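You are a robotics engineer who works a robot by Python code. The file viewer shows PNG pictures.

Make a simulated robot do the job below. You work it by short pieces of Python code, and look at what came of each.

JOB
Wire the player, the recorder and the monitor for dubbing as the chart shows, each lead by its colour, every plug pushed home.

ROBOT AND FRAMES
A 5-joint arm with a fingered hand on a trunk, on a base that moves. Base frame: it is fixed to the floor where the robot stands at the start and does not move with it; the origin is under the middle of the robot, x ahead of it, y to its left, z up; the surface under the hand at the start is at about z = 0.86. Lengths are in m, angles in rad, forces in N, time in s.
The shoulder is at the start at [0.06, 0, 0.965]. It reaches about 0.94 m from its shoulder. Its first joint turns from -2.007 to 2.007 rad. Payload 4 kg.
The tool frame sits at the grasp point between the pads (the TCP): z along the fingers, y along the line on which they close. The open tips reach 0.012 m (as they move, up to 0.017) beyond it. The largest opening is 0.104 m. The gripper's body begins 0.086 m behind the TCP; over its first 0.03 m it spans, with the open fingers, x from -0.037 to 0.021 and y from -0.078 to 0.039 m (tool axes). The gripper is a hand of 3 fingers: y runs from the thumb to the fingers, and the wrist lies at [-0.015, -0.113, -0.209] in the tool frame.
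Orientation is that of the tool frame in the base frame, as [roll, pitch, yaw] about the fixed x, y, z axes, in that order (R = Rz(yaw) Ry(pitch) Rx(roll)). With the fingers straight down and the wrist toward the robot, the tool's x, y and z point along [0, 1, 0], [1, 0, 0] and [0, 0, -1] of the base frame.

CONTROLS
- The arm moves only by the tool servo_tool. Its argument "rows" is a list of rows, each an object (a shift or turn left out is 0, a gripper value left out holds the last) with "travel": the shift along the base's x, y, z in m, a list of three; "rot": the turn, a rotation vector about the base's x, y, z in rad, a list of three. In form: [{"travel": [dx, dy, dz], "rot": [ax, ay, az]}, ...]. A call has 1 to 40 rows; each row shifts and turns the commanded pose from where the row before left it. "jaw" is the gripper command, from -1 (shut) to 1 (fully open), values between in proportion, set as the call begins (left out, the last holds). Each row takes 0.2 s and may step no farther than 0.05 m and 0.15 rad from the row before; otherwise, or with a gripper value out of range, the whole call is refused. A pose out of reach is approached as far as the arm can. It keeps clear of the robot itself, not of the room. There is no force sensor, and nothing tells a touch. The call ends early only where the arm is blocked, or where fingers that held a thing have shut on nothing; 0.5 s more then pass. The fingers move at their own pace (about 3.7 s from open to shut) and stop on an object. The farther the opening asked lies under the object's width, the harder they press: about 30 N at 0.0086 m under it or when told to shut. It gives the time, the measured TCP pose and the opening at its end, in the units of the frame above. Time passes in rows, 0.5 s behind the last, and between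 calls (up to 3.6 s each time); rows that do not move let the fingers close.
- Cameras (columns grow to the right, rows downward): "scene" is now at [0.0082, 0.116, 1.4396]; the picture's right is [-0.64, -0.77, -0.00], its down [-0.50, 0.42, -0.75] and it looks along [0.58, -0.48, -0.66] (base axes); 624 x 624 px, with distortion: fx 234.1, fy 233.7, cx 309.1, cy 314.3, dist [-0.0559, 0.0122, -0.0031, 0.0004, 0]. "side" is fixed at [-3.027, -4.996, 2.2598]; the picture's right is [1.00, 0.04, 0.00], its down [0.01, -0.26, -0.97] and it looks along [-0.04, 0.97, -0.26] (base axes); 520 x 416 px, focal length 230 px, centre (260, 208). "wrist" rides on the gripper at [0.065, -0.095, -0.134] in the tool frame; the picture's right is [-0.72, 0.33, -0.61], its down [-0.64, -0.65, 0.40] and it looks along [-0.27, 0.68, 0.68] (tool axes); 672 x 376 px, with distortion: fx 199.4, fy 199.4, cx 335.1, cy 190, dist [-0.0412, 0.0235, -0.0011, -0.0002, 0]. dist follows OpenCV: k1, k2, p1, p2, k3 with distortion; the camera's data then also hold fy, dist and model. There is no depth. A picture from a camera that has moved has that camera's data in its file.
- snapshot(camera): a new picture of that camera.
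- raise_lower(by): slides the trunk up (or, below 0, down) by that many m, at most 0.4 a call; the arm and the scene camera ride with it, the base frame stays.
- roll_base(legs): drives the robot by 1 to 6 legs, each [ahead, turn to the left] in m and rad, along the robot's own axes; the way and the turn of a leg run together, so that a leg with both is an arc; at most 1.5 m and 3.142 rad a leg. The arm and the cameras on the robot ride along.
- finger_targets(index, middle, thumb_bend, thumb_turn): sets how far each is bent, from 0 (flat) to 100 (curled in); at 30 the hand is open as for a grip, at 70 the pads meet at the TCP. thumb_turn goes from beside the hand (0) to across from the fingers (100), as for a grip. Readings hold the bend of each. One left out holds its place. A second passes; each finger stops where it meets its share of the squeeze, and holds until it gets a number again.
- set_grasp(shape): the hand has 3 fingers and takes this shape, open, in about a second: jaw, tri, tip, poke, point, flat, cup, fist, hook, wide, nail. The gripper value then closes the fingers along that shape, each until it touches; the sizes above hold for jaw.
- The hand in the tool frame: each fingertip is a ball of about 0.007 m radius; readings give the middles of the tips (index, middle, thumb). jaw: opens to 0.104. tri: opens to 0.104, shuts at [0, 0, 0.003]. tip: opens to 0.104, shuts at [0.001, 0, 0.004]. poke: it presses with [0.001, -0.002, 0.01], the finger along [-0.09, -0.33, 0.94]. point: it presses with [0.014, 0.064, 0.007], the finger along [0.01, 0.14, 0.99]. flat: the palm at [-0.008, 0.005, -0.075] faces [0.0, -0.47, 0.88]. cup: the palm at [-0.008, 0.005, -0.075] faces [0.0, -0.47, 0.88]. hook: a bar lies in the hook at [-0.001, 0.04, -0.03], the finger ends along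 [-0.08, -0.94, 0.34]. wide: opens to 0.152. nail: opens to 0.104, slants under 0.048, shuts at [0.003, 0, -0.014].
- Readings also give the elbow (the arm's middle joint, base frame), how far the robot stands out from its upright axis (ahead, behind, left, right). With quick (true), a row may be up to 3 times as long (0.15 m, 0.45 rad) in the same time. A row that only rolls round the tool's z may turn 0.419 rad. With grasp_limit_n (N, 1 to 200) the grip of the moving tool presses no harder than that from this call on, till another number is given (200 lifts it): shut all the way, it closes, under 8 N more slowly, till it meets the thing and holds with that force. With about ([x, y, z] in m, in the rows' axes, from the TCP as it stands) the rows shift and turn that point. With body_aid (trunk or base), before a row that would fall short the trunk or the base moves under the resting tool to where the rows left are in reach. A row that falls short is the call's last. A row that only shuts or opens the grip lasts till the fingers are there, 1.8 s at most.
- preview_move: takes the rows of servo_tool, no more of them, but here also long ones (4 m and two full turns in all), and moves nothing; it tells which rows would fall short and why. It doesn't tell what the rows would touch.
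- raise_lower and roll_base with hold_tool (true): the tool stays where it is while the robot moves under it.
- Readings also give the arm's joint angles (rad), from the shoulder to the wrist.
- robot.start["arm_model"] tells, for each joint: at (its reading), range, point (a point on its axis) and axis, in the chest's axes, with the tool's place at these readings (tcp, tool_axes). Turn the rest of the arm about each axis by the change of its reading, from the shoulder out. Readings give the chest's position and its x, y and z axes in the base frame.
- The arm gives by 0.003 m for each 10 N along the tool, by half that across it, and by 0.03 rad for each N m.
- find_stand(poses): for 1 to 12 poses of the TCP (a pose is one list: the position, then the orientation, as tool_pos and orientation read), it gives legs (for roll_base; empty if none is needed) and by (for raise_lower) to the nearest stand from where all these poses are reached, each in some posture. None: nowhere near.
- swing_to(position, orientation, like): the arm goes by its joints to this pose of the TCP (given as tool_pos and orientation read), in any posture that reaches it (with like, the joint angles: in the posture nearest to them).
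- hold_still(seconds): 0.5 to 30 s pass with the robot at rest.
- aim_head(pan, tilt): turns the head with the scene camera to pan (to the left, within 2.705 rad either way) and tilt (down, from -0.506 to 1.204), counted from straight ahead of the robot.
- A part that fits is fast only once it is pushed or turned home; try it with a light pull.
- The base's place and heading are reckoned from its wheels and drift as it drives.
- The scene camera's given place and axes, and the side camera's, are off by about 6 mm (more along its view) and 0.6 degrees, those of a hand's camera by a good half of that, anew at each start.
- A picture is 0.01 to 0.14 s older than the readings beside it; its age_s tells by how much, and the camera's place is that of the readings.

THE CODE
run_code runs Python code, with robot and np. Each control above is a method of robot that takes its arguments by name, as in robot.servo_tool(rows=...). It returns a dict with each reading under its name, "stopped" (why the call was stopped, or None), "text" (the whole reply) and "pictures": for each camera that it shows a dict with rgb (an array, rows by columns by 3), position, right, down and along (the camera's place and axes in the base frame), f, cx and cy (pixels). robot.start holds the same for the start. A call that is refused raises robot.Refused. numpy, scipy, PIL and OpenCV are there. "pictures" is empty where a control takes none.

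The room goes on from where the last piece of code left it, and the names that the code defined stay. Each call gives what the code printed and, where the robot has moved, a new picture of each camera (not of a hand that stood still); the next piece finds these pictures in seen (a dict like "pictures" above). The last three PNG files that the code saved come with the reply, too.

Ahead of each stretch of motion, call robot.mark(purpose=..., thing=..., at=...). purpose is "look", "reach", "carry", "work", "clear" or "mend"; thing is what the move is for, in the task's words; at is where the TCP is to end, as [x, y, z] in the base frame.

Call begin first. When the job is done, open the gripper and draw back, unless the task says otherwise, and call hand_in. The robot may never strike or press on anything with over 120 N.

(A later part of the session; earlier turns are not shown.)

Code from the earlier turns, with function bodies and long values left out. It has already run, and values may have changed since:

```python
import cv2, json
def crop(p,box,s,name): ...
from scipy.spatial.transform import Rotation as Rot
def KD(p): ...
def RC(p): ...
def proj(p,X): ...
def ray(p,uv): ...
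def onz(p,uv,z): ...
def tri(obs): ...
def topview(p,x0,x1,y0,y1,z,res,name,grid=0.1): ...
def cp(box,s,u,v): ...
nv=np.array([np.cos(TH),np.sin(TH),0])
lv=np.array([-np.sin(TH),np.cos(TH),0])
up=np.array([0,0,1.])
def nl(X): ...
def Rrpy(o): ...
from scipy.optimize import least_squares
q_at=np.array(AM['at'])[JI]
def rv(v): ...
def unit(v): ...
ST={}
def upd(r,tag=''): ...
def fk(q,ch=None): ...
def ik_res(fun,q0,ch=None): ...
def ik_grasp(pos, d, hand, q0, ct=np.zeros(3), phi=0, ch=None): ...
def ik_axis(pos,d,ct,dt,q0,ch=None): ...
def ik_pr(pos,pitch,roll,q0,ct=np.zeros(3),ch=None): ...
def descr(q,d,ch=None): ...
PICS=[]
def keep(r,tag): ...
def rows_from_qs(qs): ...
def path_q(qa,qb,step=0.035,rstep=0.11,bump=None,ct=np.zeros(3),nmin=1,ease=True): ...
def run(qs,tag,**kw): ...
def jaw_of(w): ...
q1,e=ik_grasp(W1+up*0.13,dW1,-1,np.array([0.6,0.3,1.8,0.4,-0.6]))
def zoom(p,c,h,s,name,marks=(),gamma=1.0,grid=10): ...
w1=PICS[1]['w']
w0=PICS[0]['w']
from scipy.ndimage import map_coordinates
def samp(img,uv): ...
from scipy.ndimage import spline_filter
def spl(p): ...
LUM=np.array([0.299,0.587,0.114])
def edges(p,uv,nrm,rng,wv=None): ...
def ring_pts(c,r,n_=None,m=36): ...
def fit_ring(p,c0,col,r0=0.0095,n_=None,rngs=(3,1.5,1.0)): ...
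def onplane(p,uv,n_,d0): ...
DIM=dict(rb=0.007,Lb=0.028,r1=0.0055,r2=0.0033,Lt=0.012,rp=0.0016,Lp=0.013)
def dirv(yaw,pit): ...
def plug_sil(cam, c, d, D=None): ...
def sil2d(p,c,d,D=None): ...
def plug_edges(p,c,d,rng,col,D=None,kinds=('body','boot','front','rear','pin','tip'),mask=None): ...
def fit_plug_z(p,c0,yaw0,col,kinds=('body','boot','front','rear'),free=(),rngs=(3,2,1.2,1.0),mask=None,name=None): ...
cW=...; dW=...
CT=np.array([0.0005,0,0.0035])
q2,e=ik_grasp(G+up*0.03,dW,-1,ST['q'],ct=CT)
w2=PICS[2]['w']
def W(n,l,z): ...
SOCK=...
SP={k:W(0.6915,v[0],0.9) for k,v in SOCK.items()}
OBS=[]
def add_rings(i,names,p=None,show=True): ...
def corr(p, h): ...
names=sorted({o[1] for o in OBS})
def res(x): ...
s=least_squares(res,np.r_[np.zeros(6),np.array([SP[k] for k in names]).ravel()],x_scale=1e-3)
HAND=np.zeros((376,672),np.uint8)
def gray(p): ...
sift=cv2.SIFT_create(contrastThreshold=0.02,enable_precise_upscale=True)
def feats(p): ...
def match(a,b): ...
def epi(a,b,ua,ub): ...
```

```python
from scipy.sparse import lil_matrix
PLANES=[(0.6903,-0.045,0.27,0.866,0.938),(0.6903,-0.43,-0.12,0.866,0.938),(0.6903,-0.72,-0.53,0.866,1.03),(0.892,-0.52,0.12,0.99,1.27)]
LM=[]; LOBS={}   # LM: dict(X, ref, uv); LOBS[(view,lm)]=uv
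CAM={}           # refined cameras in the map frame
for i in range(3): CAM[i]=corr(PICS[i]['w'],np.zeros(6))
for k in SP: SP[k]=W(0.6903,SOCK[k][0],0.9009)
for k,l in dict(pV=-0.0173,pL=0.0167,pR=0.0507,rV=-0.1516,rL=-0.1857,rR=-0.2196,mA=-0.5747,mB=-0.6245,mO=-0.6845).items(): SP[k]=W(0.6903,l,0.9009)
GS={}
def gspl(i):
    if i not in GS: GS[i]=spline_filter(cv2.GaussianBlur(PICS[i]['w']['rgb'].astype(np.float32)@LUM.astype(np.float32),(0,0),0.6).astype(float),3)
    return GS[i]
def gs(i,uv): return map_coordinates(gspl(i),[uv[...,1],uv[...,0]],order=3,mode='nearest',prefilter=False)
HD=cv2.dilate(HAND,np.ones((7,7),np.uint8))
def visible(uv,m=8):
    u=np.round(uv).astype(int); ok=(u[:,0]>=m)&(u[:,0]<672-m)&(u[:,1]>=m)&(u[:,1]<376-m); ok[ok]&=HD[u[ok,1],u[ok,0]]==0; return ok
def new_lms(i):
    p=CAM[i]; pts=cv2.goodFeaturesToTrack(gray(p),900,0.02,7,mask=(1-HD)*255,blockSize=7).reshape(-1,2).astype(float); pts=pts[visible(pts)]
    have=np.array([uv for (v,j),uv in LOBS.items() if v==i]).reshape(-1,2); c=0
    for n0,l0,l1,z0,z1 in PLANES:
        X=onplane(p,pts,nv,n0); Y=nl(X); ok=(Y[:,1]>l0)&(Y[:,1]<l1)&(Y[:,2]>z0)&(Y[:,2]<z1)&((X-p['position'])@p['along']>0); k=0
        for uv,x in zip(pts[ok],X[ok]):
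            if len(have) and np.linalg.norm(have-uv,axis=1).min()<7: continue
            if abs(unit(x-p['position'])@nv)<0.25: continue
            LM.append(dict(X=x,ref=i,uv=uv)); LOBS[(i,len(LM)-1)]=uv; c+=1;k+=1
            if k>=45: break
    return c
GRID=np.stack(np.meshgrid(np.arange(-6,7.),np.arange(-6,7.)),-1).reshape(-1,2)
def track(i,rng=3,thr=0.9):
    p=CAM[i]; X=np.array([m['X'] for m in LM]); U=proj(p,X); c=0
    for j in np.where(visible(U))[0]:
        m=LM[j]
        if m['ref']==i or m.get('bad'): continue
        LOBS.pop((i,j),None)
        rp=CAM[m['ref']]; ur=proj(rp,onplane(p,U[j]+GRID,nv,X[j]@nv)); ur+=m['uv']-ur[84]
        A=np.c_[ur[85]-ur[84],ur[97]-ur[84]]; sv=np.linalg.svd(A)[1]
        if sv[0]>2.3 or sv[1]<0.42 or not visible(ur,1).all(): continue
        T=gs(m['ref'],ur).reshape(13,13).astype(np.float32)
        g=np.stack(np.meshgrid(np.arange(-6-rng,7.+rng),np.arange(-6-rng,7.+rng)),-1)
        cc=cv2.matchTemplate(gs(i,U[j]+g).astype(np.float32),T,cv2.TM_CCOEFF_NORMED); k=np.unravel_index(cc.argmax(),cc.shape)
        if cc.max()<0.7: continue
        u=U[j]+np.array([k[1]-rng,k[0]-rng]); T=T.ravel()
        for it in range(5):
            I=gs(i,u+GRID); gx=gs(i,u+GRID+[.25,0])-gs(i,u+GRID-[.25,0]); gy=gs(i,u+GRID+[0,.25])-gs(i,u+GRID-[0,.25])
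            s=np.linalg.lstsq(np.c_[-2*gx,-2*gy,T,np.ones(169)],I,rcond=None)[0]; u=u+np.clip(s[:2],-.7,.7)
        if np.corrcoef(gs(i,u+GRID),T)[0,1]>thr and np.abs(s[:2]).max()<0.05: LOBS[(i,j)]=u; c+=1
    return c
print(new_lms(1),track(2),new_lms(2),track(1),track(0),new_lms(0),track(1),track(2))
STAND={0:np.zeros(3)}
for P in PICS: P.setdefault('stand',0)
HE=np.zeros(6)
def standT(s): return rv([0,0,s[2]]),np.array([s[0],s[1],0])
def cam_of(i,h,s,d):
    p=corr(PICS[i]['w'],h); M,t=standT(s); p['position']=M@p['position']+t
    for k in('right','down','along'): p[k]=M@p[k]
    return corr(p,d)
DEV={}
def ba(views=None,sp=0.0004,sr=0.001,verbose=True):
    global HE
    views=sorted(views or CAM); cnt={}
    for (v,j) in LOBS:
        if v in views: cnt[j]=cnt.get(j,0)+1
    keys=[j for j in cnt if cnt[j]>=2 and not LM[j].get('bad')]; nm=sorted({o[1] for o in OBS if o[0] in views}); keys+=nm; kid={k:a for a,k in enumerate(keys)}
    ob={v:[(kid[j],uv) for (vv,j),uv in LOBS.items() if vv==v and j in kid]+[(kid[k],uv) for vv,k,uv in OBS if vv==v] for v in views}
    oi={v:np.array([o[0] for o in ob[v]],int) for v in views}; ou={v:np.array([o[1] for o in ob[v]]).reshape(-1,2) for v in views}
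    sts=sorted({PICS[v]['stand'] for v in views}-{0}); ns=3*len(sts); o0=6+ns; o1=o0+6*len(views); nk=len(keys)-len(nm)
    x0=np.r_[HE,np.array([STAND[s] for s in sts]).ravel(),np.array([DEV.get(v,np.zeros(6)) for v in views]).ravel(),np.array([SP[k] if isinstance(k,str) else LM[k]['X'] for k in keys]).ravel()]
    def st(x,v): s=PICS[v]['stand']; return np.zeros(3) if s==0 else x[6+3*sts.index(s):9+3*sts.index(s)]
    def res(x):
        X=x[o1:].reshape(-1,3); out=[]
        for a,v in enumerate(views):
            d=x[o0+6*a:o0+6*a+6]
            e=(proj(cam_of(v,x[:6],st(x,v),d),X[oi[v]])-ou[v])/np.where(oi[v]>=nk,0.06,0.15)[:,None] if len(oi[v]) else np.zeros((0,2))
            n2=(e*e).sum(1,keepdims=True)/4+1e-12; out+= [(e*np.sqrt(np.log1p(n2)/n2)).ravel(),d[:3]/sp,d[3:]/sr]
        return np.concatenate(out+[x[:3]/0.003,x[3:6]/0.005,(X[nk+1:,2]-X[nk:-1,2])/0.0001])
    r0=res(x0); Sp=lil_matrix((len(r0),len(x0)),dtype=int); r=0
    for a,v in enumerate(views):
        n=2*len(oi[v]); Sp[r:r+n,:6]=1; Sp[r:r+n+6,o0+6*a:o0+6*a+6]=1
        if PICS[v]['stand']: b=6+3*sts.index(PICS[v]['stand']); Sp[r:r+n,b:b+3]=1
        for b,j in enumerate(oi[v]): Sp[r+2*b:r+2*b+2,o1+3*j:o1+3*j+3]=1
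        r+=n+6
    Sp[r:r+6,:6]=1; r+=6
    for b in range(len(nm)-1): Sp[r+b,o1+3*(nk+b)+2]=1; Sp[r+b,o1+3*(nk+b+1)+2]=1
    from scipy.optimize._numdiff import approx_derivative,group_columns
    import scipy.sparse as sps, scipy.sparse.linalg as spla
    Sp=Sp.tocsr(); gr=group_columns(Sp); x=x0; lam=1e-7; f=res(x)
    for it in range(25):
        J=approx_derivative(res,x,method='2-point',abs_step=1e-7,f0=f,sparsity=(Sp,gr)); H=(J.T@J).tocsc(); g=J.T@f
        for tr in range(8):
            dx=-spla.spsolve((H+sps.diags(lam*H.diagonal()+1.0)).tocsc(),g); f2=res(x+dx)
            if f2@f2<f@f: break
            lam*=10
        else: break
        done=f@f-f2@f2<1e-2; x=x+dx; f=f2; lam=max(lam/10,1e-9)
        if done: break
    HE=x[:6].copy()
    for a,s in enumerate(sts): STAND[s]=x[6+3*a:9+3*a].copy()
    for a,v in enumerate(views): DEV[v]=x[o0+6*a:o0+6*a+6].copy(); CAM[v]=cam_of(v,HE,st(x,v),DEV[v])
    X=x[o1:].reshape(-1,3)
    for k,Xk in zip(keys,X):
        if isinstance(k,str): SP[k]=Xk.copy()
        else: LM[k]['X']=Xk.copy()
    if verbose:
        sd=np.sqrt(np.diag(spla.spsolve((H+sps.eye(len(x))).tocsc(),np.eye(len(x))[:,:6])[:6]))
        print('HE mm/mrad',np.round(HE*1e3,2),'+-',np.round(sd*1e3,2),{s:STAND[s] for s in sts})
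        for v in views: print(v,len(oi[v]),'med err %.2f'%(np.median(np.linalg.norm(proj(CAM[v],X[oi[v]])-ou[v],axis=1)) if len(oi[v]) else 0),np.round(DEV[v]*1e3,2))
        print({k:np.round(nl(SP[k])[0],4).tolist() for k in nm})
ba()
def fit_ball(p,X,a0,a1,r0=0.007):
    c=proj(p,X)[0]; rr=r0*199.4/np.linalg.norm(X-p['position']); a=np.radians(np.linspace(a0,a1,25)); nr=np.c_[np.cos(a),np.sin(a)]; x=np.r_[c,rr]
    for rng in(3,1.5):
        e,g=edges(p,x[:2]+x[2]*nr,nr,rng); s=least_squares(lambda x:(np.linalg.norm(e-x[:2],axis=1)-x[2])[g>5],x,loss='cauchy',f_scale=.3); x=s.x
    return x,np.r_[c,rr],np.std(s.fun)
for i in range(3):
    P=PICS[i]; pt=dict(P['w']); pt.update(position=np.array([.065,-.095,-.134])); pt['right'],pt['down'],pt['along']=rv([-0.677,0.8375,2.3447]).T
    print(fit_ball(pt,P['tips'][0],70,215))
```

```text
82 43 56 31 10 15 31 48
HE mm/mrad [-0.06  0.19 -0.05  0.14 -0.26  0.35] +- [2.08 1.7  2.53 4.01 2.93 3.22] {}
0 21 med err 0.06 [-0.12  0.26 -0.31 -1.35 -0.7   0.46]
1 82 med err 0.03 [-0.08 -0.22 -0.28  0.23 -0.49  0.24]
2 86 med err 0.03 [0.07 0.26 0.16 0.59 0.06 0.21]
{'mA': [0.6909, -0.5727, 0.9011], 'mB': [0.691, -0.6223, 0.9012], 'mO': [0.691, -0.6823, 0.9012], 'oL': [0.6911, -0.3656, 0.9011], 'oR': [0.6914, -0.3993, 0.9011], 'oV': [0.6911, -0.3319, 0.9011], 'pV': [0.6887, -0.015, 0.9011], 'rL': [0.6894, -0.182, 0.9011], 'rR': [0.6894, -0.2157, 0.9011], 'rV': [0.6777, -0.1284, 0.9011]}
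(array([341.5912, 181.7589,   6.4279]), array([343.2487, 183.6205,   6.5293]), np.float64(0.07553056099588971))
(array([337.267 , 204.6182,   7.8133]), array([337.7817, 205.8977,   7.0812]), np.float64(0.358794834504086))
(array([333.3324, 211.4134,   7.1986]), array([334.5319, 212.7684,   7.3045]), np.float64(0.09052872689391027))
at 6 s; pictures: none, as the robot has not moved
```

```python
from scipy.optimize._numdiff import approx_derivative,group_columns
import scipy.sparse as sps, scipy.sparse.linalg as spla
# nominal mount: the tool pose is taken from the picture's camera data through it
MP=np.array([.065,-.095,-.134]); MR=rv([-0.677,0.8375,2.3447])
def toolcam(h=None):
    pt={k:w1[k] for k in('f','fy','cx','cy','dist')}; pt['position']=MP.copy(); pt['right'],pt['down'],pt['along']=MR.T; return corr(pt,HE if h is None else h)
TIPOBS=[(PICS[0]['tips'][0],np.array([341.59,181.76])),(PICS[2]['tips'][0],np.array([333.33,211.41]))]
def ba(views=None,sp=0.0003,sr=0.0007,verbose=True,scales=(30,8,3)):
    global HE
    views=sorted(views or CAM); cnt={}
    for (v,j) in LOBS:
        if v in views: cnt[j]=cnt.get(j,0)+1
    keys=[j for j in cnt if not LM[j].get('bad')]; nm=sorted({o[1] for o in OBS if o[0] in views}); keys+=nm; kid={k:a for a,k in enumerate(keys)}
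    ob={v:[(kid[j],uv) for (vv,j),uv in LOBS.items() if vv==v and j in kid]+[(kid[k],uv) for vv,k,uv in OBS if vv==v] for v in views}
    oi={v:np.array([o[0] for o in ob[v]],int) for v in views}; ou={v:np.array([o[1] for o in ob[v]]).reshape(-1,2) for v in views}
    sts=sorted({PICS[v]['stand'] for v in views}-{0}); ns=3*len(sts); o0=6+ns; o1=o0+6*len(views); nk=len(keys)-len(nm)
    X0=np.array([SP[k] if isinstance(k,str) else LM[k]['X'] for k in keys]); npl=np.where(X0@nv>0.8,0.892,0.6903)
    x0=np.r_[HE,np.array([STAND[s] for s in sts]).ravel(),np.array([DEV.get(v,np.zeros(6)) for v in views]).ravel(),X0.ravel()]
    def st(x,v): s=PICS[v]['stand']; return np.zeros(3) if s==0 else x[6+3*sts.index(s):9+3*sts.index(s)]
    sc=[30]
    def res(x):
        X=x[o1:].reshape(-1,3); out=[]
        for a,v in enumerate(views):
            d=x[o0+6*a:o0+6*a+6]
            e=(proj(cam_of(v,x[:6],st(x,v),d),X[oi[v]])-ou[v])/np.where(oi[v]>=nk,0.06,0.1)[:,None] if len(oi[v]) else np.zeros((0,2))
            n2=(e*e).sum(1,keepdims=True)/sc[0]**2+1e-12; out+= [(e*np.sqrt(np.log1p(n2)/n2)).ravel(),d[:3]/sp,d[3:]/sr]
        tp=(proj(toolcam(x[:6]),[t[0] for t in TIPOBS])-[t[1] for t in TIPOBS]).ravel()/0.4
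        return np.concatenate(out+[x[:3]/0.003,x[3:6]/0.005,tp,(X[nk+1:,2]-X[nk:-1,2])/0.00015,(X@nv-npl)/0.008])
    r0=res(x0); Sp=lil_matrix((len(r0),len(x0)),dtype=int); r=0
    for a,v in enumerate(views):
        n=2*len(oi[v]); Sp[r:r+n,:6]=1; Sp[r:r+n+6,o0+6*a:o0+6*a+6]=1
        if PICS[v]['stand']: b=6+3*sts.index(PICS[v]['stand']); Sp[r:r+n,b:b+3]=1
        for b,j in enumerate(oi[v]): Sp[r+2*b:r+2*b+2,o1+3*j:o1+3*j+3]=1
        r+=n+6
    m=6+2*len(TIPOBS); Sp[r:r+m,:6]=1; r+=m
    for b in range(len(nm)-1): Sp[r+b,o1+3*(nk+b)+2]=1; Sp[r+b,o1+3*(nk+b+1)+2]=1
    r+=len(nm)-1
    for b in range(len(keys)): Sp[r+b,o1+3*b:o1+3*b+2]=1
    Sp=Sp.tocsr(); gr=group_columns(Sp); x=x0
    for s_ in scales:
        sc[0]=s_; lam=1e-9; f=res(x)
        for it in range(12):
            J=sps.csr_matrix(approx_derivative(res,x,method='2-point',abs_step=1e-8,f0=f,sparsity=(Sp,gr))); H=(J.T@J).tocsc(); g=J.T@f
            for tr in range(10):
                dx=-spla.spsolve((H+sps.diags(lam*H.diagonal()+1.0)).tocsc(),g); f2=res(x+dx)
                if f2@f2<f@f: break
                lam*=10
            else: break
            done=f@f-f2@f2<1e-2; x=x+dx; f=f2; lam=max(lam/10,1e-10)
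            if done: break
    HE=x[:6].copy()
    for a,s in enumerate(sts): STAND[s]=x[6+3*a:9+3*a].copy()
    for a,v in enumerate(views): DEV[v]=x[o0+6*a:o0+6*a+6].copy(); CAM[v]=cam_of(v,HE,st(x,v),DEV[v])
    X=x[o1:].reshape(-1,3)
    for k,Xk in zip(keys,X):
        if isinstance(k,str): SP[k]=Xk.copy()
        else: LM[k]['X']=Xk.copy()
    if verbose:
        sd=np.sqrt(np.diag(spla.spsolve((H+sps.eye(len(x))).tocsc(),np.eye(len(x))[:,:6])[:6]))
        print('cost %.0f/%d'%(f@f,len(f)-len(x)),'HE mm/mrad',np.round(HE*1e3,2),'+-',np.round(sd*1e3,2),{s:STAND[s] for s in sts})
        for v in views[-8:]: print(v,len(oi[v]),'med err %.2f'%(np.median(np.linalg.norm(proj(CAM[v],X[oi[v]])-ou[v],axis=1)) if len(oi[v]) else 0),np.round(DEV[v]*1e3,2))
        print({k:np.round(nl(SP[k])[0],4).tolist() for k in nm})
ba()
for i in range(3): track(i)
ba()
```

```text
cost 68/209 HE mm/mrad [ 2.38  2.27 -0.44  2.54 -4.84  0.3 ] +- [0.46 0.55 1.01 2.58 1.86 1.7 ] {}
0 31 med err 0.02 [-0.06  0.11 -0.11 -0.54 -0.27  0.  ]
1 120 med err 0.01 [-0.01 -0.12 -0.02  0.3  -0.03  0.28]
2 110 med err 0.01 [ 0.08  0.22  0.1   0.11  0.16 -0.31]
{'mA': [0.6905, -0.5723, 0.9016], 'mB': [0.6908, -0.6219, 0.9015], 'mO': [0.6909, -0.6818, 0.9015], 'oL': [0.6901, -0.3649, 0.9015], 'oR': [0.6903, -0.3986, 0.9015], 'oV': [0.69, -0.331, 0.9015], 'pV': [0.6891, -0.016, 0.9015], 'rL': [0.6896, -0.184, 0.9015], 'rR': [0.6896, -0.2177, 0.9015], 'rV': [0.6894, -0.15, 0.9015]}
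cost 67/209 HE mm/mrad [ 2.39  2.26 -0.42  2.52 -4.89  0.27] +- [0.46 0.55 1.01 2.58 1.86 1.7 ] {}
0 31 med err 0.01 [-0.06  0.11 -0.12 -0.53 -0.27  0.  ]
1 120 med err 0.01 [-0.02 -0.12 -0.01  0.3  -0.03  0.27]
2 110 med err 0.01 [ 0.08  0.22  0.1   0.11  0.16 -0.31]
{'mA': [0.6905, -0.5723, 0.9016], 'mB': [0.6908, -0.6219, 0.9015], 'mO': [0.6909, -0.6817, 0.9015], 'oL': [0.6901, -0.3649, 0.9015], 'oR': [0.6903, -0.3986, 0.9015], 'oV': [0.69, -0.331, 0.9015], 'pV': [0.6891, -0.016, 0.9015], 'rL': [0.6896, -0.184, 0.9015], 'rR': [0.6896, -0.2177, 0.9015], 'rV': [0.6894, -0.15, 0.9015]}
at 6 s; pictures: none, as the robot has not moved
```

```python
def fit_plug3(views,c0,d0,col,kinds=('body','boot','front','rear'),free=(),rngs=(2.5,1.5,1.0),masks=None,flat=True,zprior=None,names=()):
    D=dict(DIM); x=np.r_[c0,np.arctan2(d0[1],d0[0]),np.arcsin(d0[2]),[D[k] for k in free]]; masks=masks or [None]*len(views)
    def un(x):
        for i,k in enumerate(free): D[k]=x[5+i]
        return x[:3],dirv(x[3],x[4]),D
    for rng in rngs:
        c,d,_=un(x); E=[plug_edges(p,c,d,rng,col,D,kinds,m) for p,m in zip(views,masks)]; xi=x.copy()
        def f(dx):
            x=xi+dx
            return np.concatenate([((sil2d(p,*un(x))[0]-e)*nr).sum(1)[ok] for p,(e,nr,ok) in zip(views,E)]+[np.full(30,x[4]*30*flat),np.full(30,(x[2]-zprior)*300 if zprior else 0)])
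        s=least_squares(f,np.zeros(len(x)),loss='soft_l1',f_scale=0.3,x_scale=np.r_[1e-3,1e-3,1e-3,.05,.05,[1e-3]*len(free)]); x=xi+s.x
    c,d,D=un(x)
    for p,name in zip(views,names):
        if name: uv=sil2d(p,c,d,D)[0]; h=int(np.abs(uv-uv.mean(0)).max()+8); zoom(p,uv.mean(0),h,max(6,int(350/h)),name,marks=uv)
    print('plug',c,'nl',nl(c)[0],'yaw %.2f pit %.2f rms %.2f n %s'%(np.degrees(x[3]),np.degrees(x[4]),np.std(s.fun[:-60]),[int(e[2].sum()) for e in E]),{k:round(float(D[k]),5) for k in free})
    return c.copy(),d,D
m2=lambda uv:(uv[:,0]+uv[:,1])<548
cW,dW,D=fit_plug3([CAM[1],CAM[2]],cW,dW,'w',free=('rb','Lb','r1','r2'),masks=[None,m2],names=(None,'a.png'))
cY1,dY1,D=fit_plug3([CAM[0],CAM[1],CAM[2]],W(0.626,-0.3625,0.866),nv,'y',free=('rb','Lb'),names=(None,None,'b.png'),flat=False)
cY2,dY2,D=fit_plug3([CAM[0],CAM[1]],W(0.622,-0.502,0.866),nv,'y',free=('rb','Lb'))
print(nl(onplane(CAM[2],[(308.5,125),(383,298),(393.5,321)],nv,0.690)),nl(onplane(CAM[1],[(255,139.5),(353,311.5)],nv,0.690)))
```

```text
a.png origin 276 206 scale 12
plug [ 0.5305 -0.3576  0.8679] nl [ 0.6049 -0.2081  0.8679] yaw -97.44 pit -0.00 rms 0.19 n [50, 41] {'rb': 0.0058, 'Lb': 0.02776, 'r1': 0.0044, 'r2': 0.00151}
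b.png origin 332 294 scale 12
plug [ 0.5086 -0.5111  0.8682] nl [ 0.6236 -0.3621  0.8682] yaw -16.38 pit 0.06 rms 0.26 n [51, 48, 47] {'rb': 0.0058, 'Lb': 0.02754}
plug [ 0.469  -0.6452  0.8683] nl [ 0.62   -0.5018  0.8683] yaw -16.84 pit -0.03 rms 0.24 n [49, 44] {'rb': 0.00546, 'Lb': 0.02798}
[[ 0.69   -0.1131  0.8656]
 [ 0.69   -0.4341  0.8643]
 [ 0.69   -0.5094  0.8653]] [[ 0.69   -0.1128  0.8661]
 [ 0.69   -0.5116  0.8669]]
at 6 s; pictures: a.png, b.png
```

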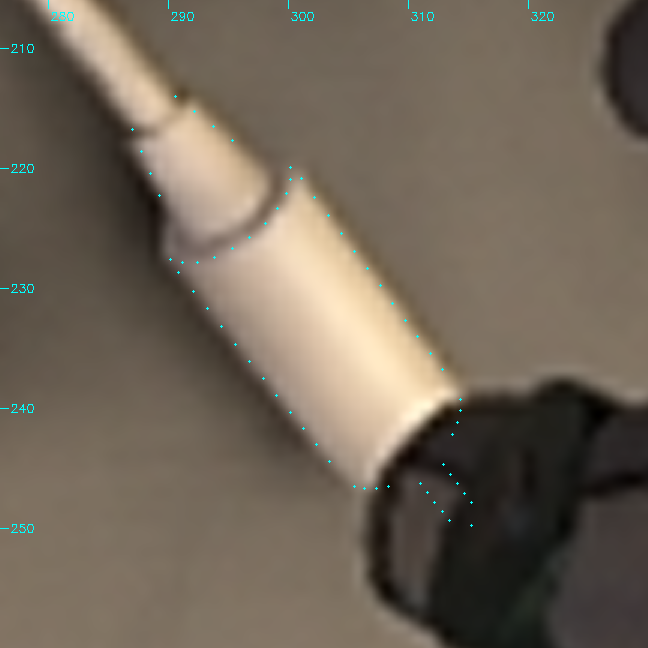

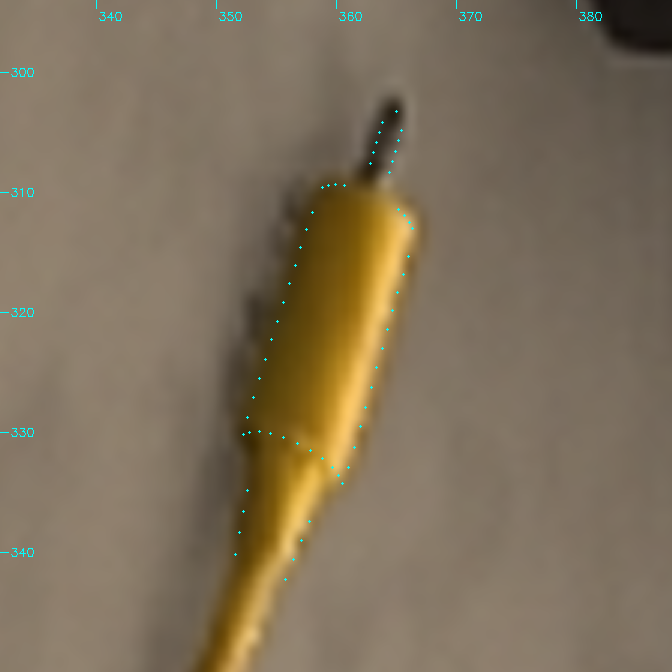

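```python
fk_raw=fk
FC=dict(dp=np.zeros(3),dR=np.eye(3))
CUR=dict(stand=0)
def chest_map():
    M,t=standT(STAND[CUR['stand']]); return M@ST['cp']+t,M@ST['cR']
def fk(q,ch=None):
    p,R=fk_raw(q,ch or chest_map()); return p+FC['dp'],FC['dR']@R
def tool_of(cam):
    tc=toolcam(); R=RC(cam).T@RC(tc); return cam['position']-R@tc['position'],R
def locate(i=None,newstand=False,grow=True):
    i=len(PICS)-1 if i is None else i; P=PICS[i]; P.setdefault('stand',CUR['stand']); s0=STAND[P['stand']].copy(); x=np.zeros(9)
    cm=lambda x:cam_of(i,HE,s0+x[6:],x[:6]); CAM[i]=cm(x)
    for rng in ((12,4,2) if newstand else (3,2)):
        track(i,rng); js=[j for (v,j) in LOBS if v==i]
        if len(js)<3: print('few landmarks',len(js)); break
        X=np.array([LM[j]['X'] for j in js]); U=np.array([LOBS[(i,j)] for j in js])
        for sc in (20,3):
            def f(x):
                e=(proj(cm(x),X)-U)/0.2; n2=(e*e).sum(1,keepdims=True)/sc**2+1e-12
                return np.r_[(e*np.sqrt(np.log1p(n2)/n2)).ravel(),x[:3]/0.0003,x[3:6]/0.0007,x[6:]/(0.01 if newstand else 1e-6)]
            x=least_squares(f,x,x_scale=1e-3).x
        CAM[i]=cm(x); er=np.median(np.linalg.norm(proj(CAM[i],X)-U,axis=1))
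    else: print('   located',i,len(js),'lms, med err %.2f'%er,'dev',np.round(x*1e3,2))
    DEV[i]=x[:6].copy(); STAND[P['stand']]=s0+x[6:]
    if grow: new_lms(i)
    sync(i); return CAM[i]
def sync(i=None):
    i=len(PICS)-1 if i is None else i
    p,R=tool_of(CAM[i]); FC.update(dp=np.zeros(3),dR=np.eye(3))
    q,e=ik_res(lambda p_,R_:np.r_[p_-p,0.2*Rot.from_matrix(R_@R.T).as_rotvec()],ST['q']); ST['qc']=q
    p_,R_=fk(q); FC.update(dp=p-p_,dR=R@R_.T); ST['P']=p; ST['RR']=R
def go(qs,tag,**kw):
    M,t=standT(STAND[CUR['stand']]); rows=rows_from_qs(qs); pt,Rt=fk(qs[-1])
    for r in rows: r['travel']=[float(v) for v in M.T@r['travel']]; r['rot']=[float(v) for v in M.T@r['rot']]
    r=robot.servo_tool(rows=rows,**kw); keep(r,tag)
    if r['stopped']: print(r['text'])
    locate(); print('   pose err mm (n,l,z)',np.round(nl(ST['P']-pt)[0]*1e3,2),'mrad',np.round(Rot.from_matrix(ST['RR']@Rt.T).as_rotvec()*1e3,1))
    return r
sync(2); print(FC,ST['qc'])
G=cW-dW*0.017; G[2]=0.8695
q3,e=ik_grasp(G,dW,-1,ST['qc'],ct=CT); print(descr(q3,dW))
robot.mark(purpose='reach',thing='white lead, first plug',at=[float(x) for x in fk(q3)[0]])
r=go(path_q(ST['qc'],q3,step=0.012),'W1 down')
zoom(CAM[3],(320,225),(45,40),12,'a.png',marks=sil2d(CAM[3],cW,dW)[0],gamma=0.8)
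print('plug in tool',(cW-ST['P'])@ST['RR'],dW@ST['RR'])
```

```text
{'dp': array([-0., -0.,  0.]), 'dR': array([[ 1.    , -0.0004, -0.0003],
       [ 0.0004,  1.    , -0.0004],
       [ 0.0003,  0.0004,  1.    ]])} [ 0.6046  0.3215  1.8812  0.1864 -0.6244]
q=[ 0.608  0.36   1.908  0.13  -0.613] beta=22.9 phi=0.0 cam=[ 0.4936 -0.0917  0.971 ]
[3 W1 down] t=6.6 stopped=None p=[ 0.5336 -0.3404  0.8722] q=[ 0.609  0.361  1.904  0.134 -0.614] w=0.0276 bend=[58.0, 93.0, 59.0, 100.0] tips=[[0.0007, 0.0206, 0.0039], [-0.0091, -0.0048, -0.0467], [-0.0001, -0.0237, 0.0029]] cp=[-0.0007 -0.0005  0.9657]
   located 3 70 lms, med err 0.08 dev [ 0.91 -0.35 -0.47  0.44  1.13  2.31  0.    0.   -0.  ]
   pose err mm (n,l,z) [-0.37 -0.29  0.35] mrad [0.7 1.8 0.1]
a.png origin 275 185 scale 12
plug in tool [-0.0142  0.0004  0.0118] [-0.9211 -0.0001  0.3894]
at 7 s; pictures: scene, wrist, side, a.png
```

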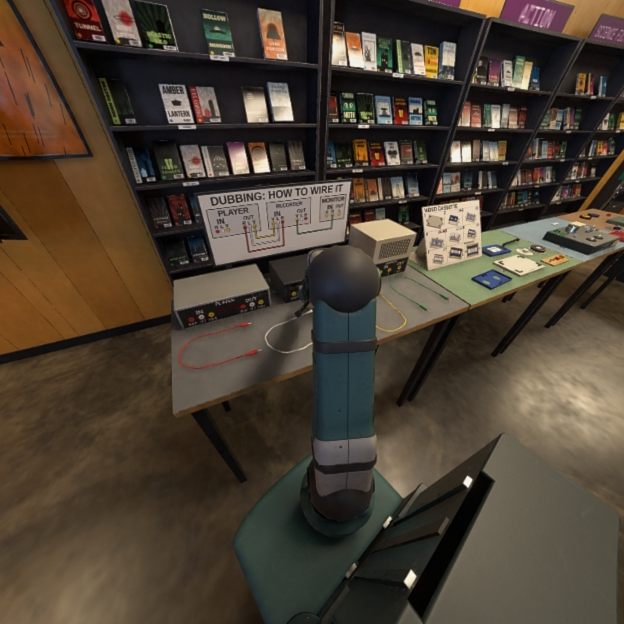

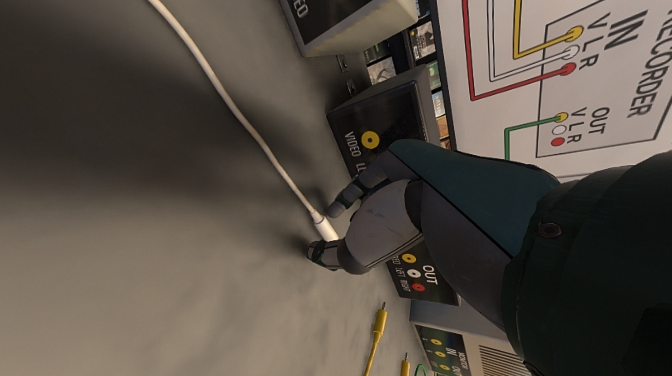

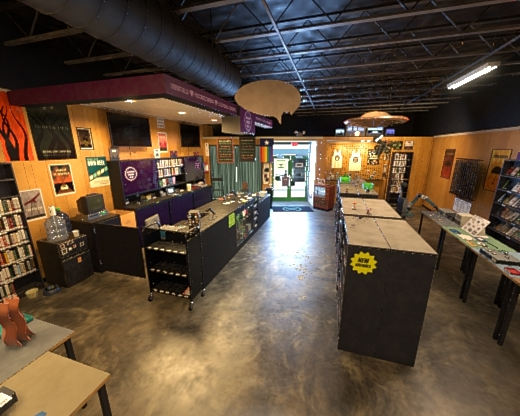

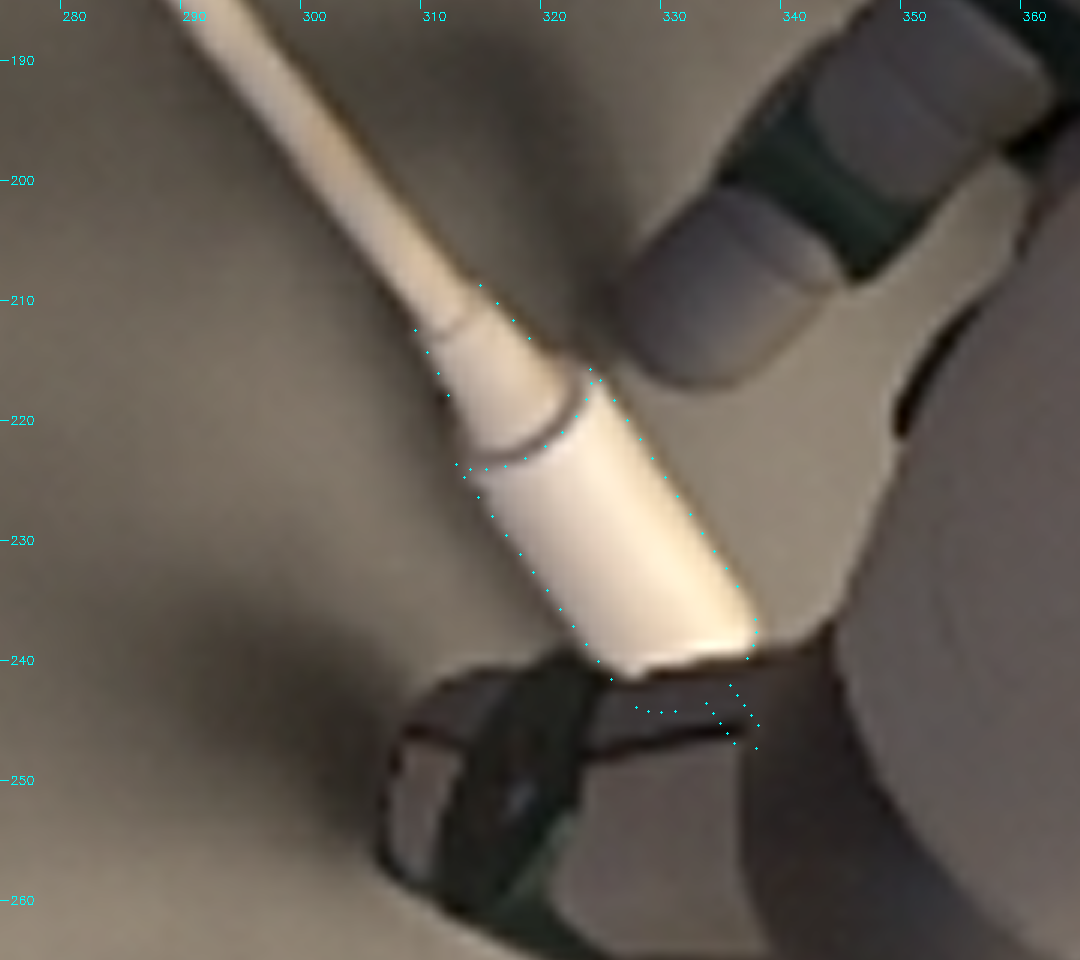

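```python
def hold(tag,n=1,**kw):
    r=robot.servo_tool(rows=[{}]*n,**kw); keep(r,tag)
    if r['stopped']: print(r['text'])
    locate(grow=False); return r
r=hold('W1 shut',jaw=-1,grasp_limit_n=20); print(r['text'])
i=len(PICS)-1
zoom(CAM[i],(320,225),(45,40),12,'a.png',marks=sil2d(CAM[i],cW,dW)[0],gamma=0.8)
```

```text
[4 W1 shut] t=8.3 stopped=None p=[ 0.5339 -0.3399  0.8726] q=[ 0.607  0.36   1.904  0.136 -0.614] w=0.0057 bend=[67.0, 96.0, 68.0, 100.0] tips=[[0.0014, 0.0083, 0.0037], [-0.0083, -0.004, -0.0522], [-0.0015, -0.0095, 0.0025]] cp=[-0.0007 -0.0006  0.9656]
   located 4 86 lms, med err 0.07 dev [ 0.92 -0.35 -0.41  0.72  1.33  2.25  0.    0.   -0.  ]
time: 8.3
tool_pos: [0.5339, -0.3399, 0.8726]
orientation: [-3.138, 0.4, 1.442]
gripper_width: 0.0057
shape: tip
bend: [67.0, 96.0, 68.0, 100.0]
fingertips: [[0.0014, 0.0083, 0.0037], [-0.0083, -0.004, -0.0522], [-0.0015, -0.0095, 0.0025]]
joint angles: [0.607, 0.36, 0.0, 1.904, 0.0, 0.136, -0.614]
elbow: [0.1875, -0.0875, 1.2689]
joints allow a turn about the tool's z of: [0.0, 0.0]
trunk travel left (down, up): [-0.478, 0.512]
robot x, y, heading: [0.0017, 0.002, 0.001]
stands out: [0.58, 0.286, 0.326, 0.355]
chest position: [-0.0007, -0.0006, 0.9656]
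chest axes: [[1.0, 0.0, 0.0001], [0.0, 1.0, 0.0], [-0.0001, 0.0, 1.0]]
head pan, tilt: [-0.695, 0.716]
a.png origin 275 185 scale 12
at 8 s; pictures: scene, wrist, side, a.png
```

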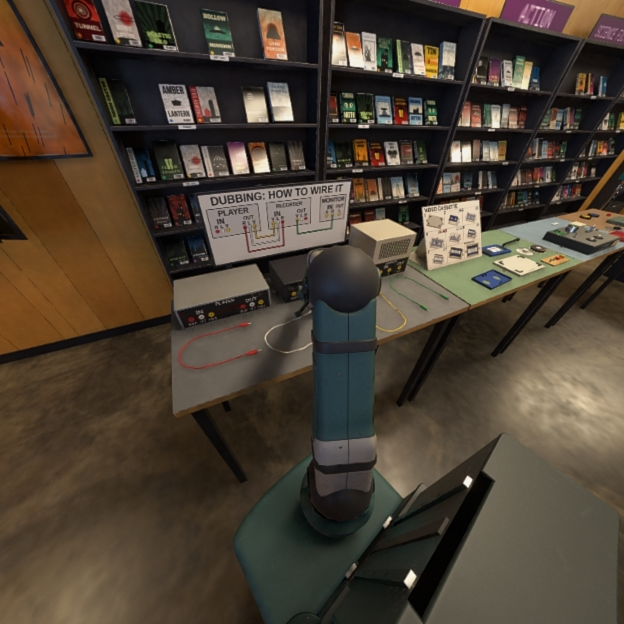

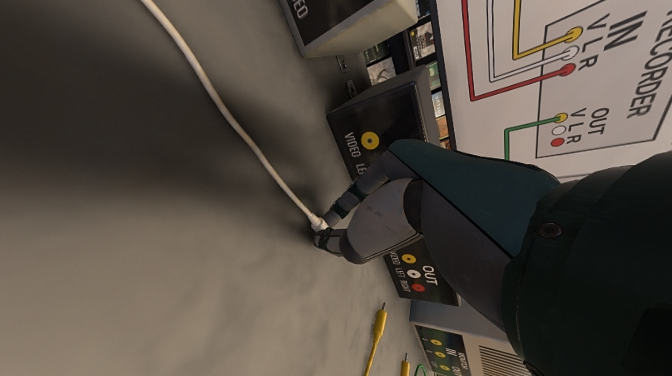

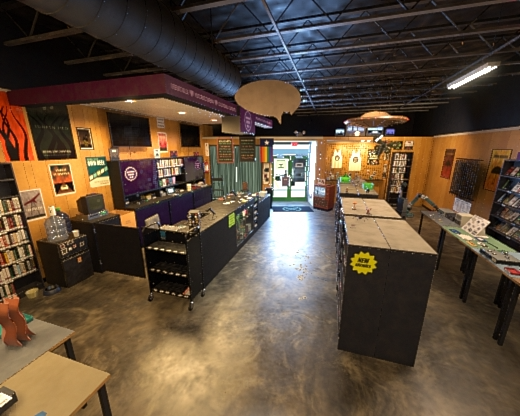

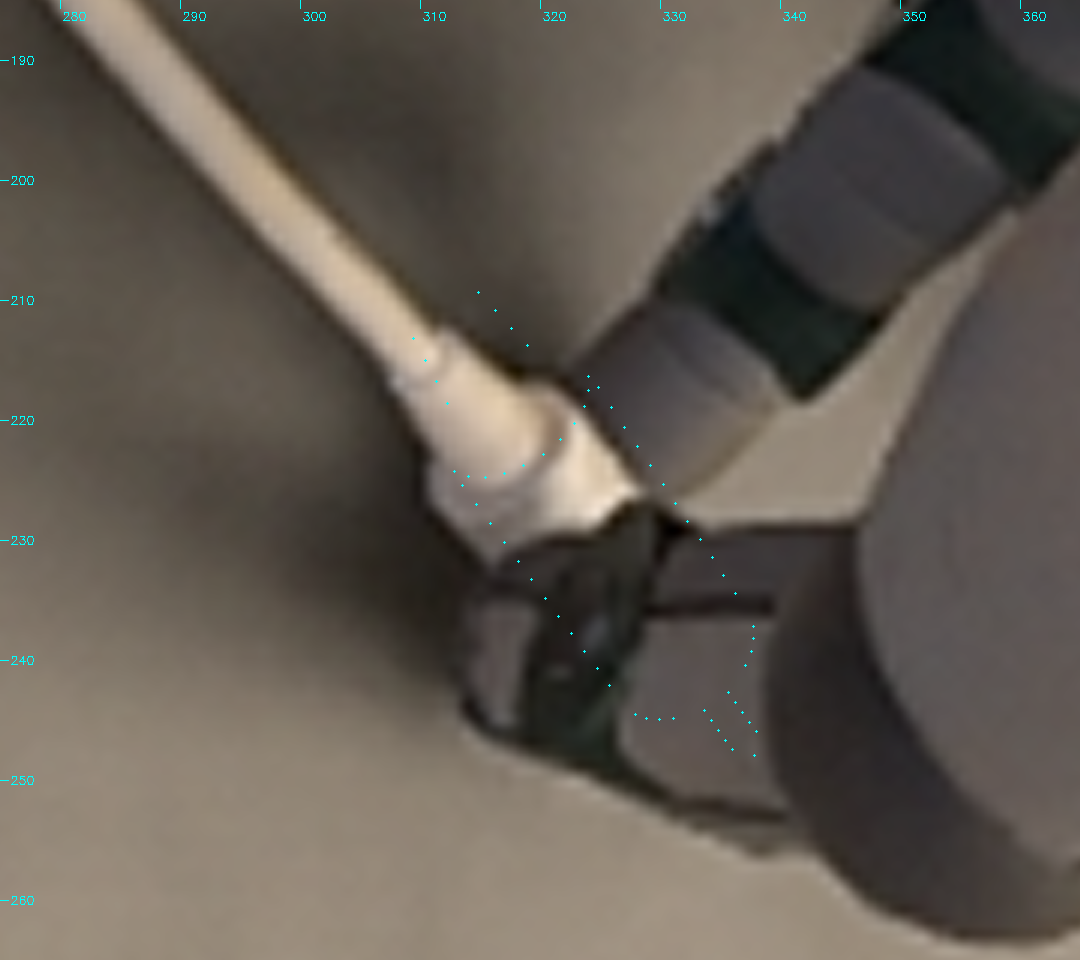

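```python
def tcam(p):
    t=toolcam(); t['rgb']=p['rgb']; return t
p=robot.snapshot(camera='wrist')['pictures']['wrist']
def ballmarks(t,X,r=0.007):
    v=unit(X-t['position']); e1=unit(np.cross(v,[1,0,0])); e2=np.cross(v,e1); a=np.linspace(0,2*np.pi,30); return proj(t,np.r_[X+r*(np.outer(np.cos(a),e1)+np.outer(np.sin(a),e2)),[X]])
t=tcam(p); zoom(t,(322,226),(30,30),16,'a.png',marks=np.r_[ballmarks(t,ST['tips'][0]),ballmarks(t,ST['tips'][2],0.008)],gamma=0.7)
t=tcam(PICS[3]['w']); zoom(t,(322,230),(30,34),16,'b.png',marks=np.r_[ballmarks(t,PICS[3]['tips'][0]),ballmarks(t,PICS[3]['tips'][2],0.008)],gamma=0.7)
```

```text
a.png origin 292 196 scale 16
b.png origin 292 196 scale 16
at 8 s; pictures: a.png, b.png
```

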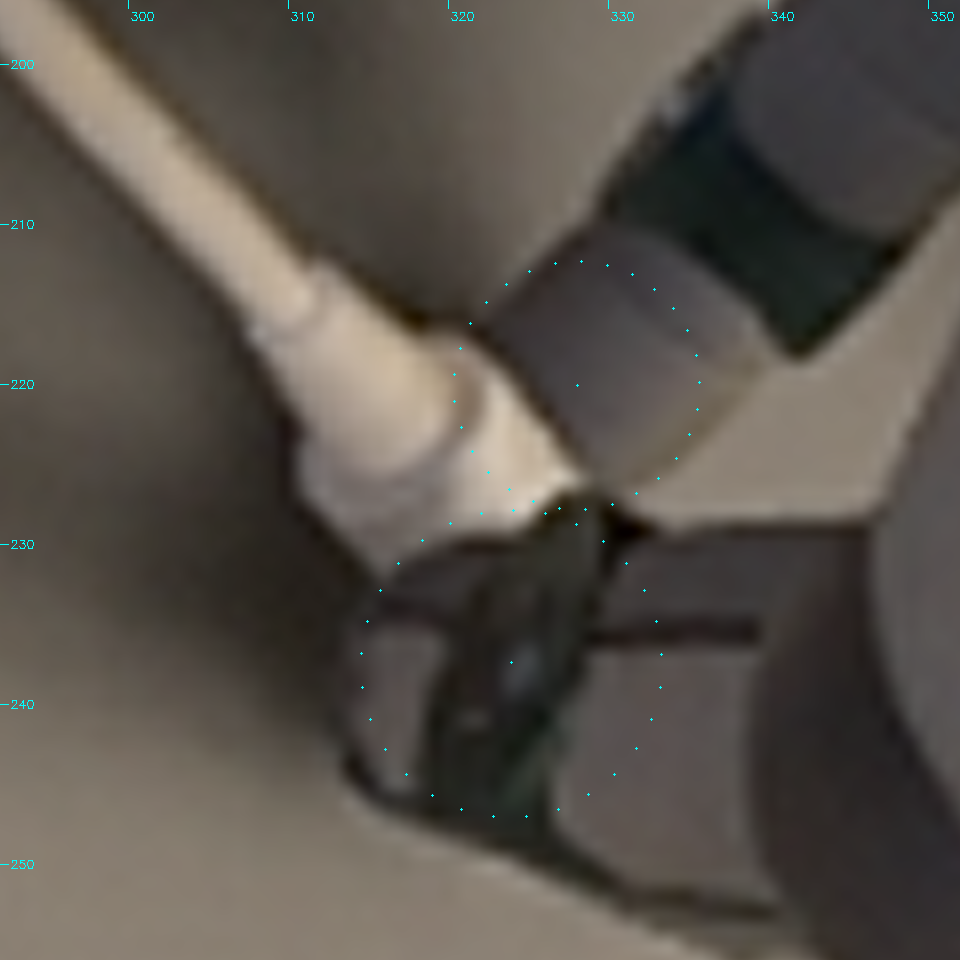

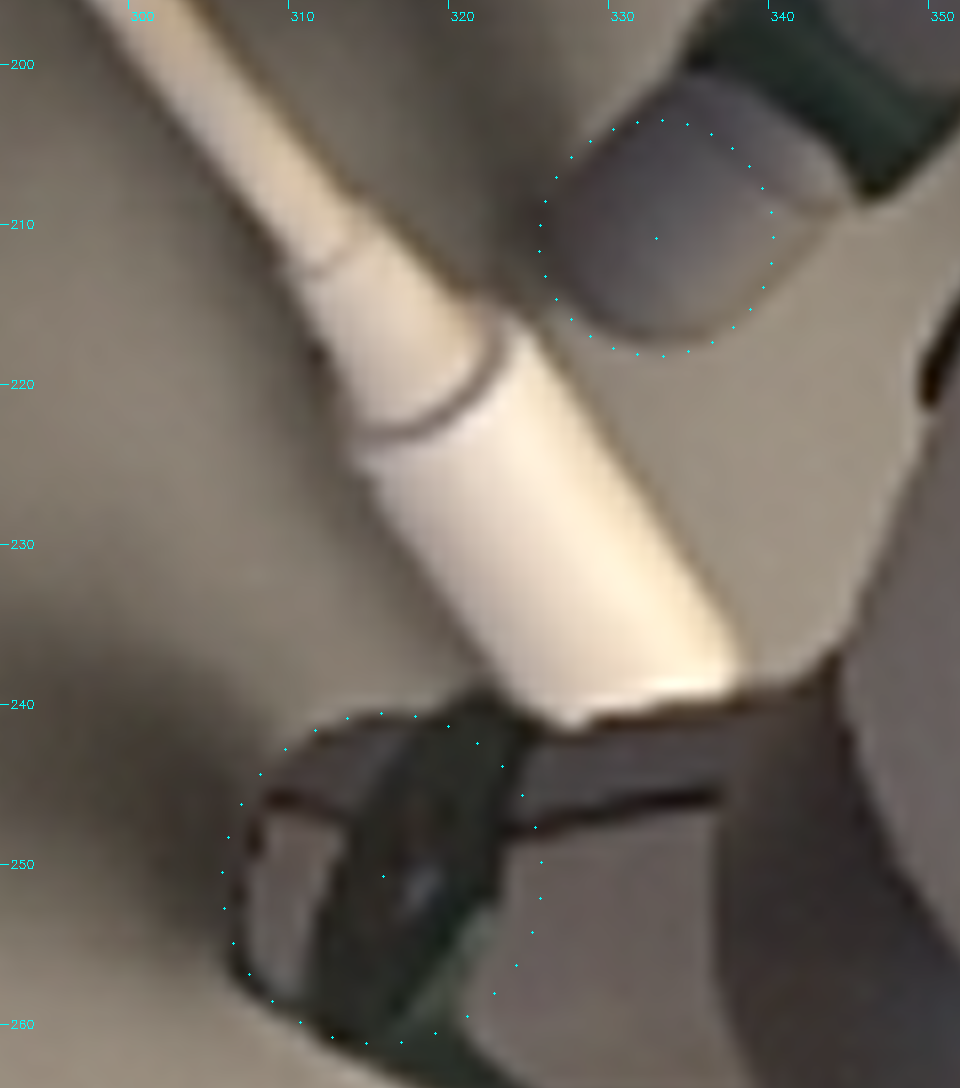

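```python
def plug_sil(cam,c,d,D=None):
    D=D or DIM; v=cam-c; a=v@d; vp=v-a*d; h=np.linalg.norm(vp); e1=vp/h; e2=np.cross(d,e1); P=[];T=[];N=[];K=[]
    def side(s,r,k):
        for sg in(1,-1):
            ca=min(r/h,.9); n_=e1*ca+sg*e2*np.sqrt(1-ca*ca); P.append(c+d*s+r*n_);N.append(n_);T.append(d);K.append(k)
    def arc(s,r,angs,nn,k):
        for ang in np.radians(angs): P.append(c+d*s+r*(e1*np.cos(ang)+e2*np.sin(ang)));N.append(nn);T.append(-e1*np.sin(ang)+e2*np.cos(ang));K.append(k)
    for f in np.linspace(.04,.96,24): side(-f*D['Lb'],D['rb'],'body')
    for f in np.linspace(.3,.9,8): side(-D['Lb']-f*D['Lt'],D['r1']+(D['r2']-D['r1'])*f,'boot')
    for f in np.linspace(.45,.85,5): side(f*D['Lp'],D['rp'],'pin')
    for s in np.linspace(.003,.012,8): side(-D['Lb']-D['Lt']-s,D['rc'],'cable')
    arc(0,D['rb'],np.array([-70,-58,-46,-34,34,46,58,70])+(0 if a<0 else 180),d,'front')
    arc(-D['Lb'],D['rb'],[-75,-60,-45,-30,-15,0,15,30,45,60,75],-d,'rear')
    arc(-D['Lb']-D['Lt'],D['r2'],[-45,-22,0,22,45],-d,'rear2')
    P.append(c+d*D['Lp']);N.append(d);T.append(e2);K.append('tip')
    return np.array(P),np.array(N),np.array(T),np.array(K)
def plug_edges(p,c,d,rng,col,D=None,kinds=('body','boot','front','rear','pin','tip'),mask=None):
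    uv,nr,K=sil2d(p,c,d,D)
    wv=dict(w=LUM,y=np.array([.55,.45,-1.0]),r=np.array([1,-.75,-.45]),g=np.array([-1,1.2,-.2]))[col]
    e,g=edges(p,uv,nr,rng,wv)
    m=np.isin(K,['rear','rear2']); e[m],g[m]=edges(p,uv[m],nr[m],rng,LUM if col!='r' else np.array([1.,0,0]))
    m=np.isin(K,['pin','tip']); e[m],g[m]=edges(p,uv[m],nr[m],min(rng,1.0),None)
    ok=(g>8)&np.isin(K,kinds)
    if mask is not None: ok&=mask(uv)
    return e,nr,ok
DIM.update(rc=0.002,Lt=0.011)
add_rings(3,['rV','oL','oR','mA','mB','mO'],CAM[3],False)
ba(views=[0,1,2,3],sp=0.0005,sr=0.0012)
ALL=('body','boot','front','rear','rear2')
cW,dW,D=fit_plug3([CAM[1],CAM[2],CAM[3]],cW,dW,'w',kinds=ALL,free=('rb','Lb','r1','r2','Lt'),masks=[None,m2,lambda uv:uv[:,1]<237],names=(None,None,'a.png'))
DIM.update(D)
locate(4,grow=False)
mh=lambda uv:(uv[:,1]+0.45*(uv[:,0]-316))<230.3
g=cW-dW*0.017; d=rv([0,0,np.radians(9)])@dW
c4,d4,_=fit_plug3([CAM[4]],g+d*0.017-0.001*nv,d,'w',kinds=ALL,masks=[mh],zprior=cW[2],names=('b.png',))
print('plug in tool',(c4-ST['P'])@ST['RR'],d4@ST['RR'],(c4-0.017*d4-ST['P'])@ST['RR'])
IH4=((c4-ST['P'])@ST['RR'],d4@ST['RR'])
```

```text
cost 139/361 HE mm/mrad [ 2.13  2.37 -0.62  3.23 -3.51  1.37] +- [0.49 0.58 1.12 2.67 2.04 1.88] {}
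0 31 med err 0.03 [-0.12  0.35 -0.14 -0.92 -0.42 -0.74]
1 120 med err 0.01 [-0.24  0.12  0.02  0.33 -0.33 -0.31]
2 110 med err 0.02 [-0.2   0.39  0.28  0.1  -0.2  -0.94]
3 96 med err 0.02 [ 0.63 -0.34 -0.27  0.23  0.69  1.96]
{'mA': [0.6906, -0.5728, 0.9012], 'mB': [0.6908, -0.6225, 0.9012], 'mO': [0.6911, -0.6824, 0.9012], 'oL': [0.6902, -0.3651, 0.9012], 'oR': [0.6903, -0.3989, 0.9011], 'oV': [0.69, -0.3312, 0.9011], 'pV': [0.6891, -0.0159, 0.9011], 'rL': [0.6896, -0.1841, 0.9011], 'rR': [0.6896, -0.2178, 0.9011], 'rV': [0.6894, -0.1501, 0.9011]}
a.png origin 289 192 scale 10
plug [ 0.5304 -0.3577  0.8674] nl [ 0.6049 -0.2082  0.8674] yaw -97.44 pit 0.00 rms 0.16 n [87, 75, 73] {'rb': 0.00585, 'Lb': 0.02782, 'r1': 0.00378, 'r2': 0.00259, 'Lt': 0.00962}
   located 4 86 lms, med err 0.04 dev [ 0.64 -0.22 -0.21  0.68  0.85  1.69  0.   -0.   -0.  ]
b.png origin 291 197 scale 11
plug [ 0.5298 -0.3572  0.8674] nl [ 0.6042 -0.2079  0.8674] yaw -92.27 pit -0.01 rms 0.17 n [41] {}
plug in tool [-0.0142 -0.0005  0.0123] [-0.9176  0.0892  0.3874] [ 0.0014 -0.002   0.0057]
at 8 s; pictures: a.png, b.png
```

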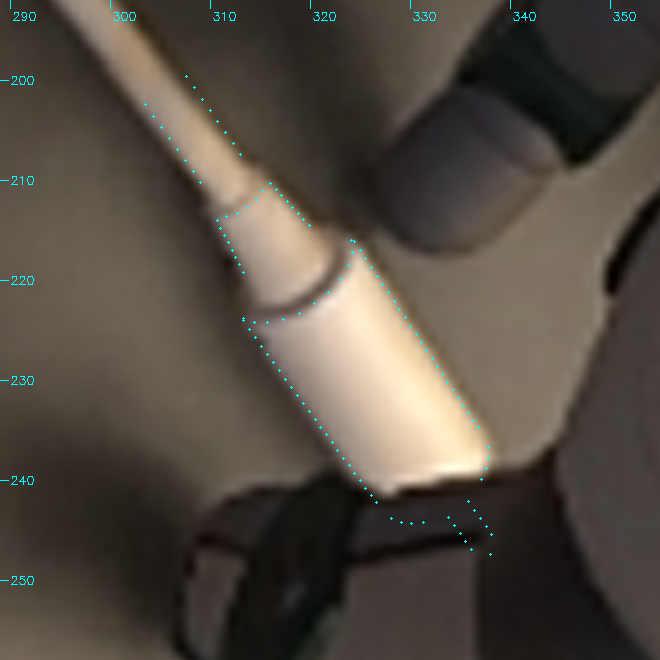

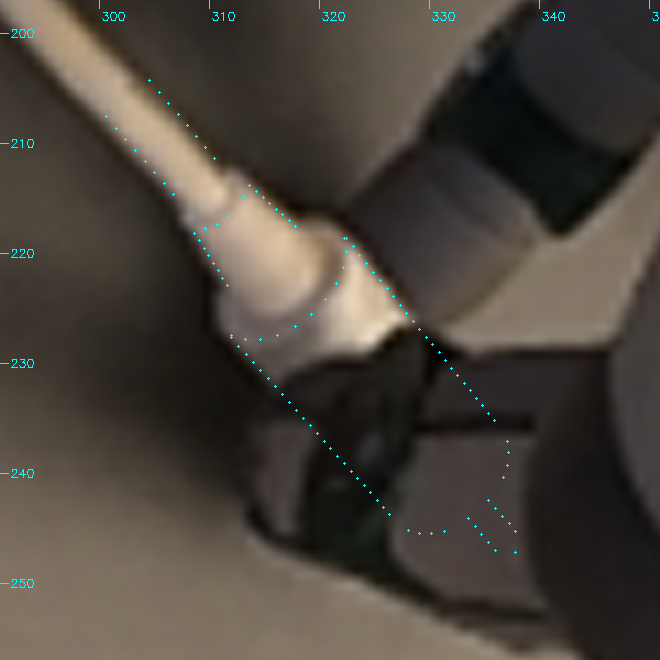

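```python
robot.mark(purpose='carry',thing='white lead, first plug',at=[float(x) for x in SP['pL']-0.04*nv])
qa=ST['qc']; qb,e=ik_pr(ST['P']+up*0.035,qa[1:4].sum(),qa[4],qa)
r=go(path_q(qa,qb,step=0.009),'W1 lift')
i=len(PICS)-1; t=tcam(PICS[i]['w'])
zoom(t,(318,222),(35,35),14,'a.png',marks=np.r_[sil2d(t,*IH4)[0],ballmarks(t,ST['tips'][0])],gamma=0.8)
```

```text
[5 W1 lift] t=9.6 stopped=None p=[ 0.5332 -0.3386  0.9067] q=[ 0.607  0.307  1.869  0.223 -0.614] w=0.0056 bend=[67.0, 100.0, 67.0, 100.0] tips=[[0.0014, 0.0083, 0.0037], [-0.0095, -0.0024, -0.0595], [-0.0004, -0.0112, 0.0024]] cp=[-0.0006 -0.0006  0.9657]
   located 5 114 lms, med err 0.06 dev [-0.19 -0.28 -0.49  2.47  1.46 -0.01 -0.    0.    0.  ]
   pose err mm (n,l,z) [ 0.11  0.29 -1.13] mrad [-0.1  0.1 -0.4]
a.png origin 283 187 scale 14
at 10 s; pictures: scene, wrist, side, a.png
```

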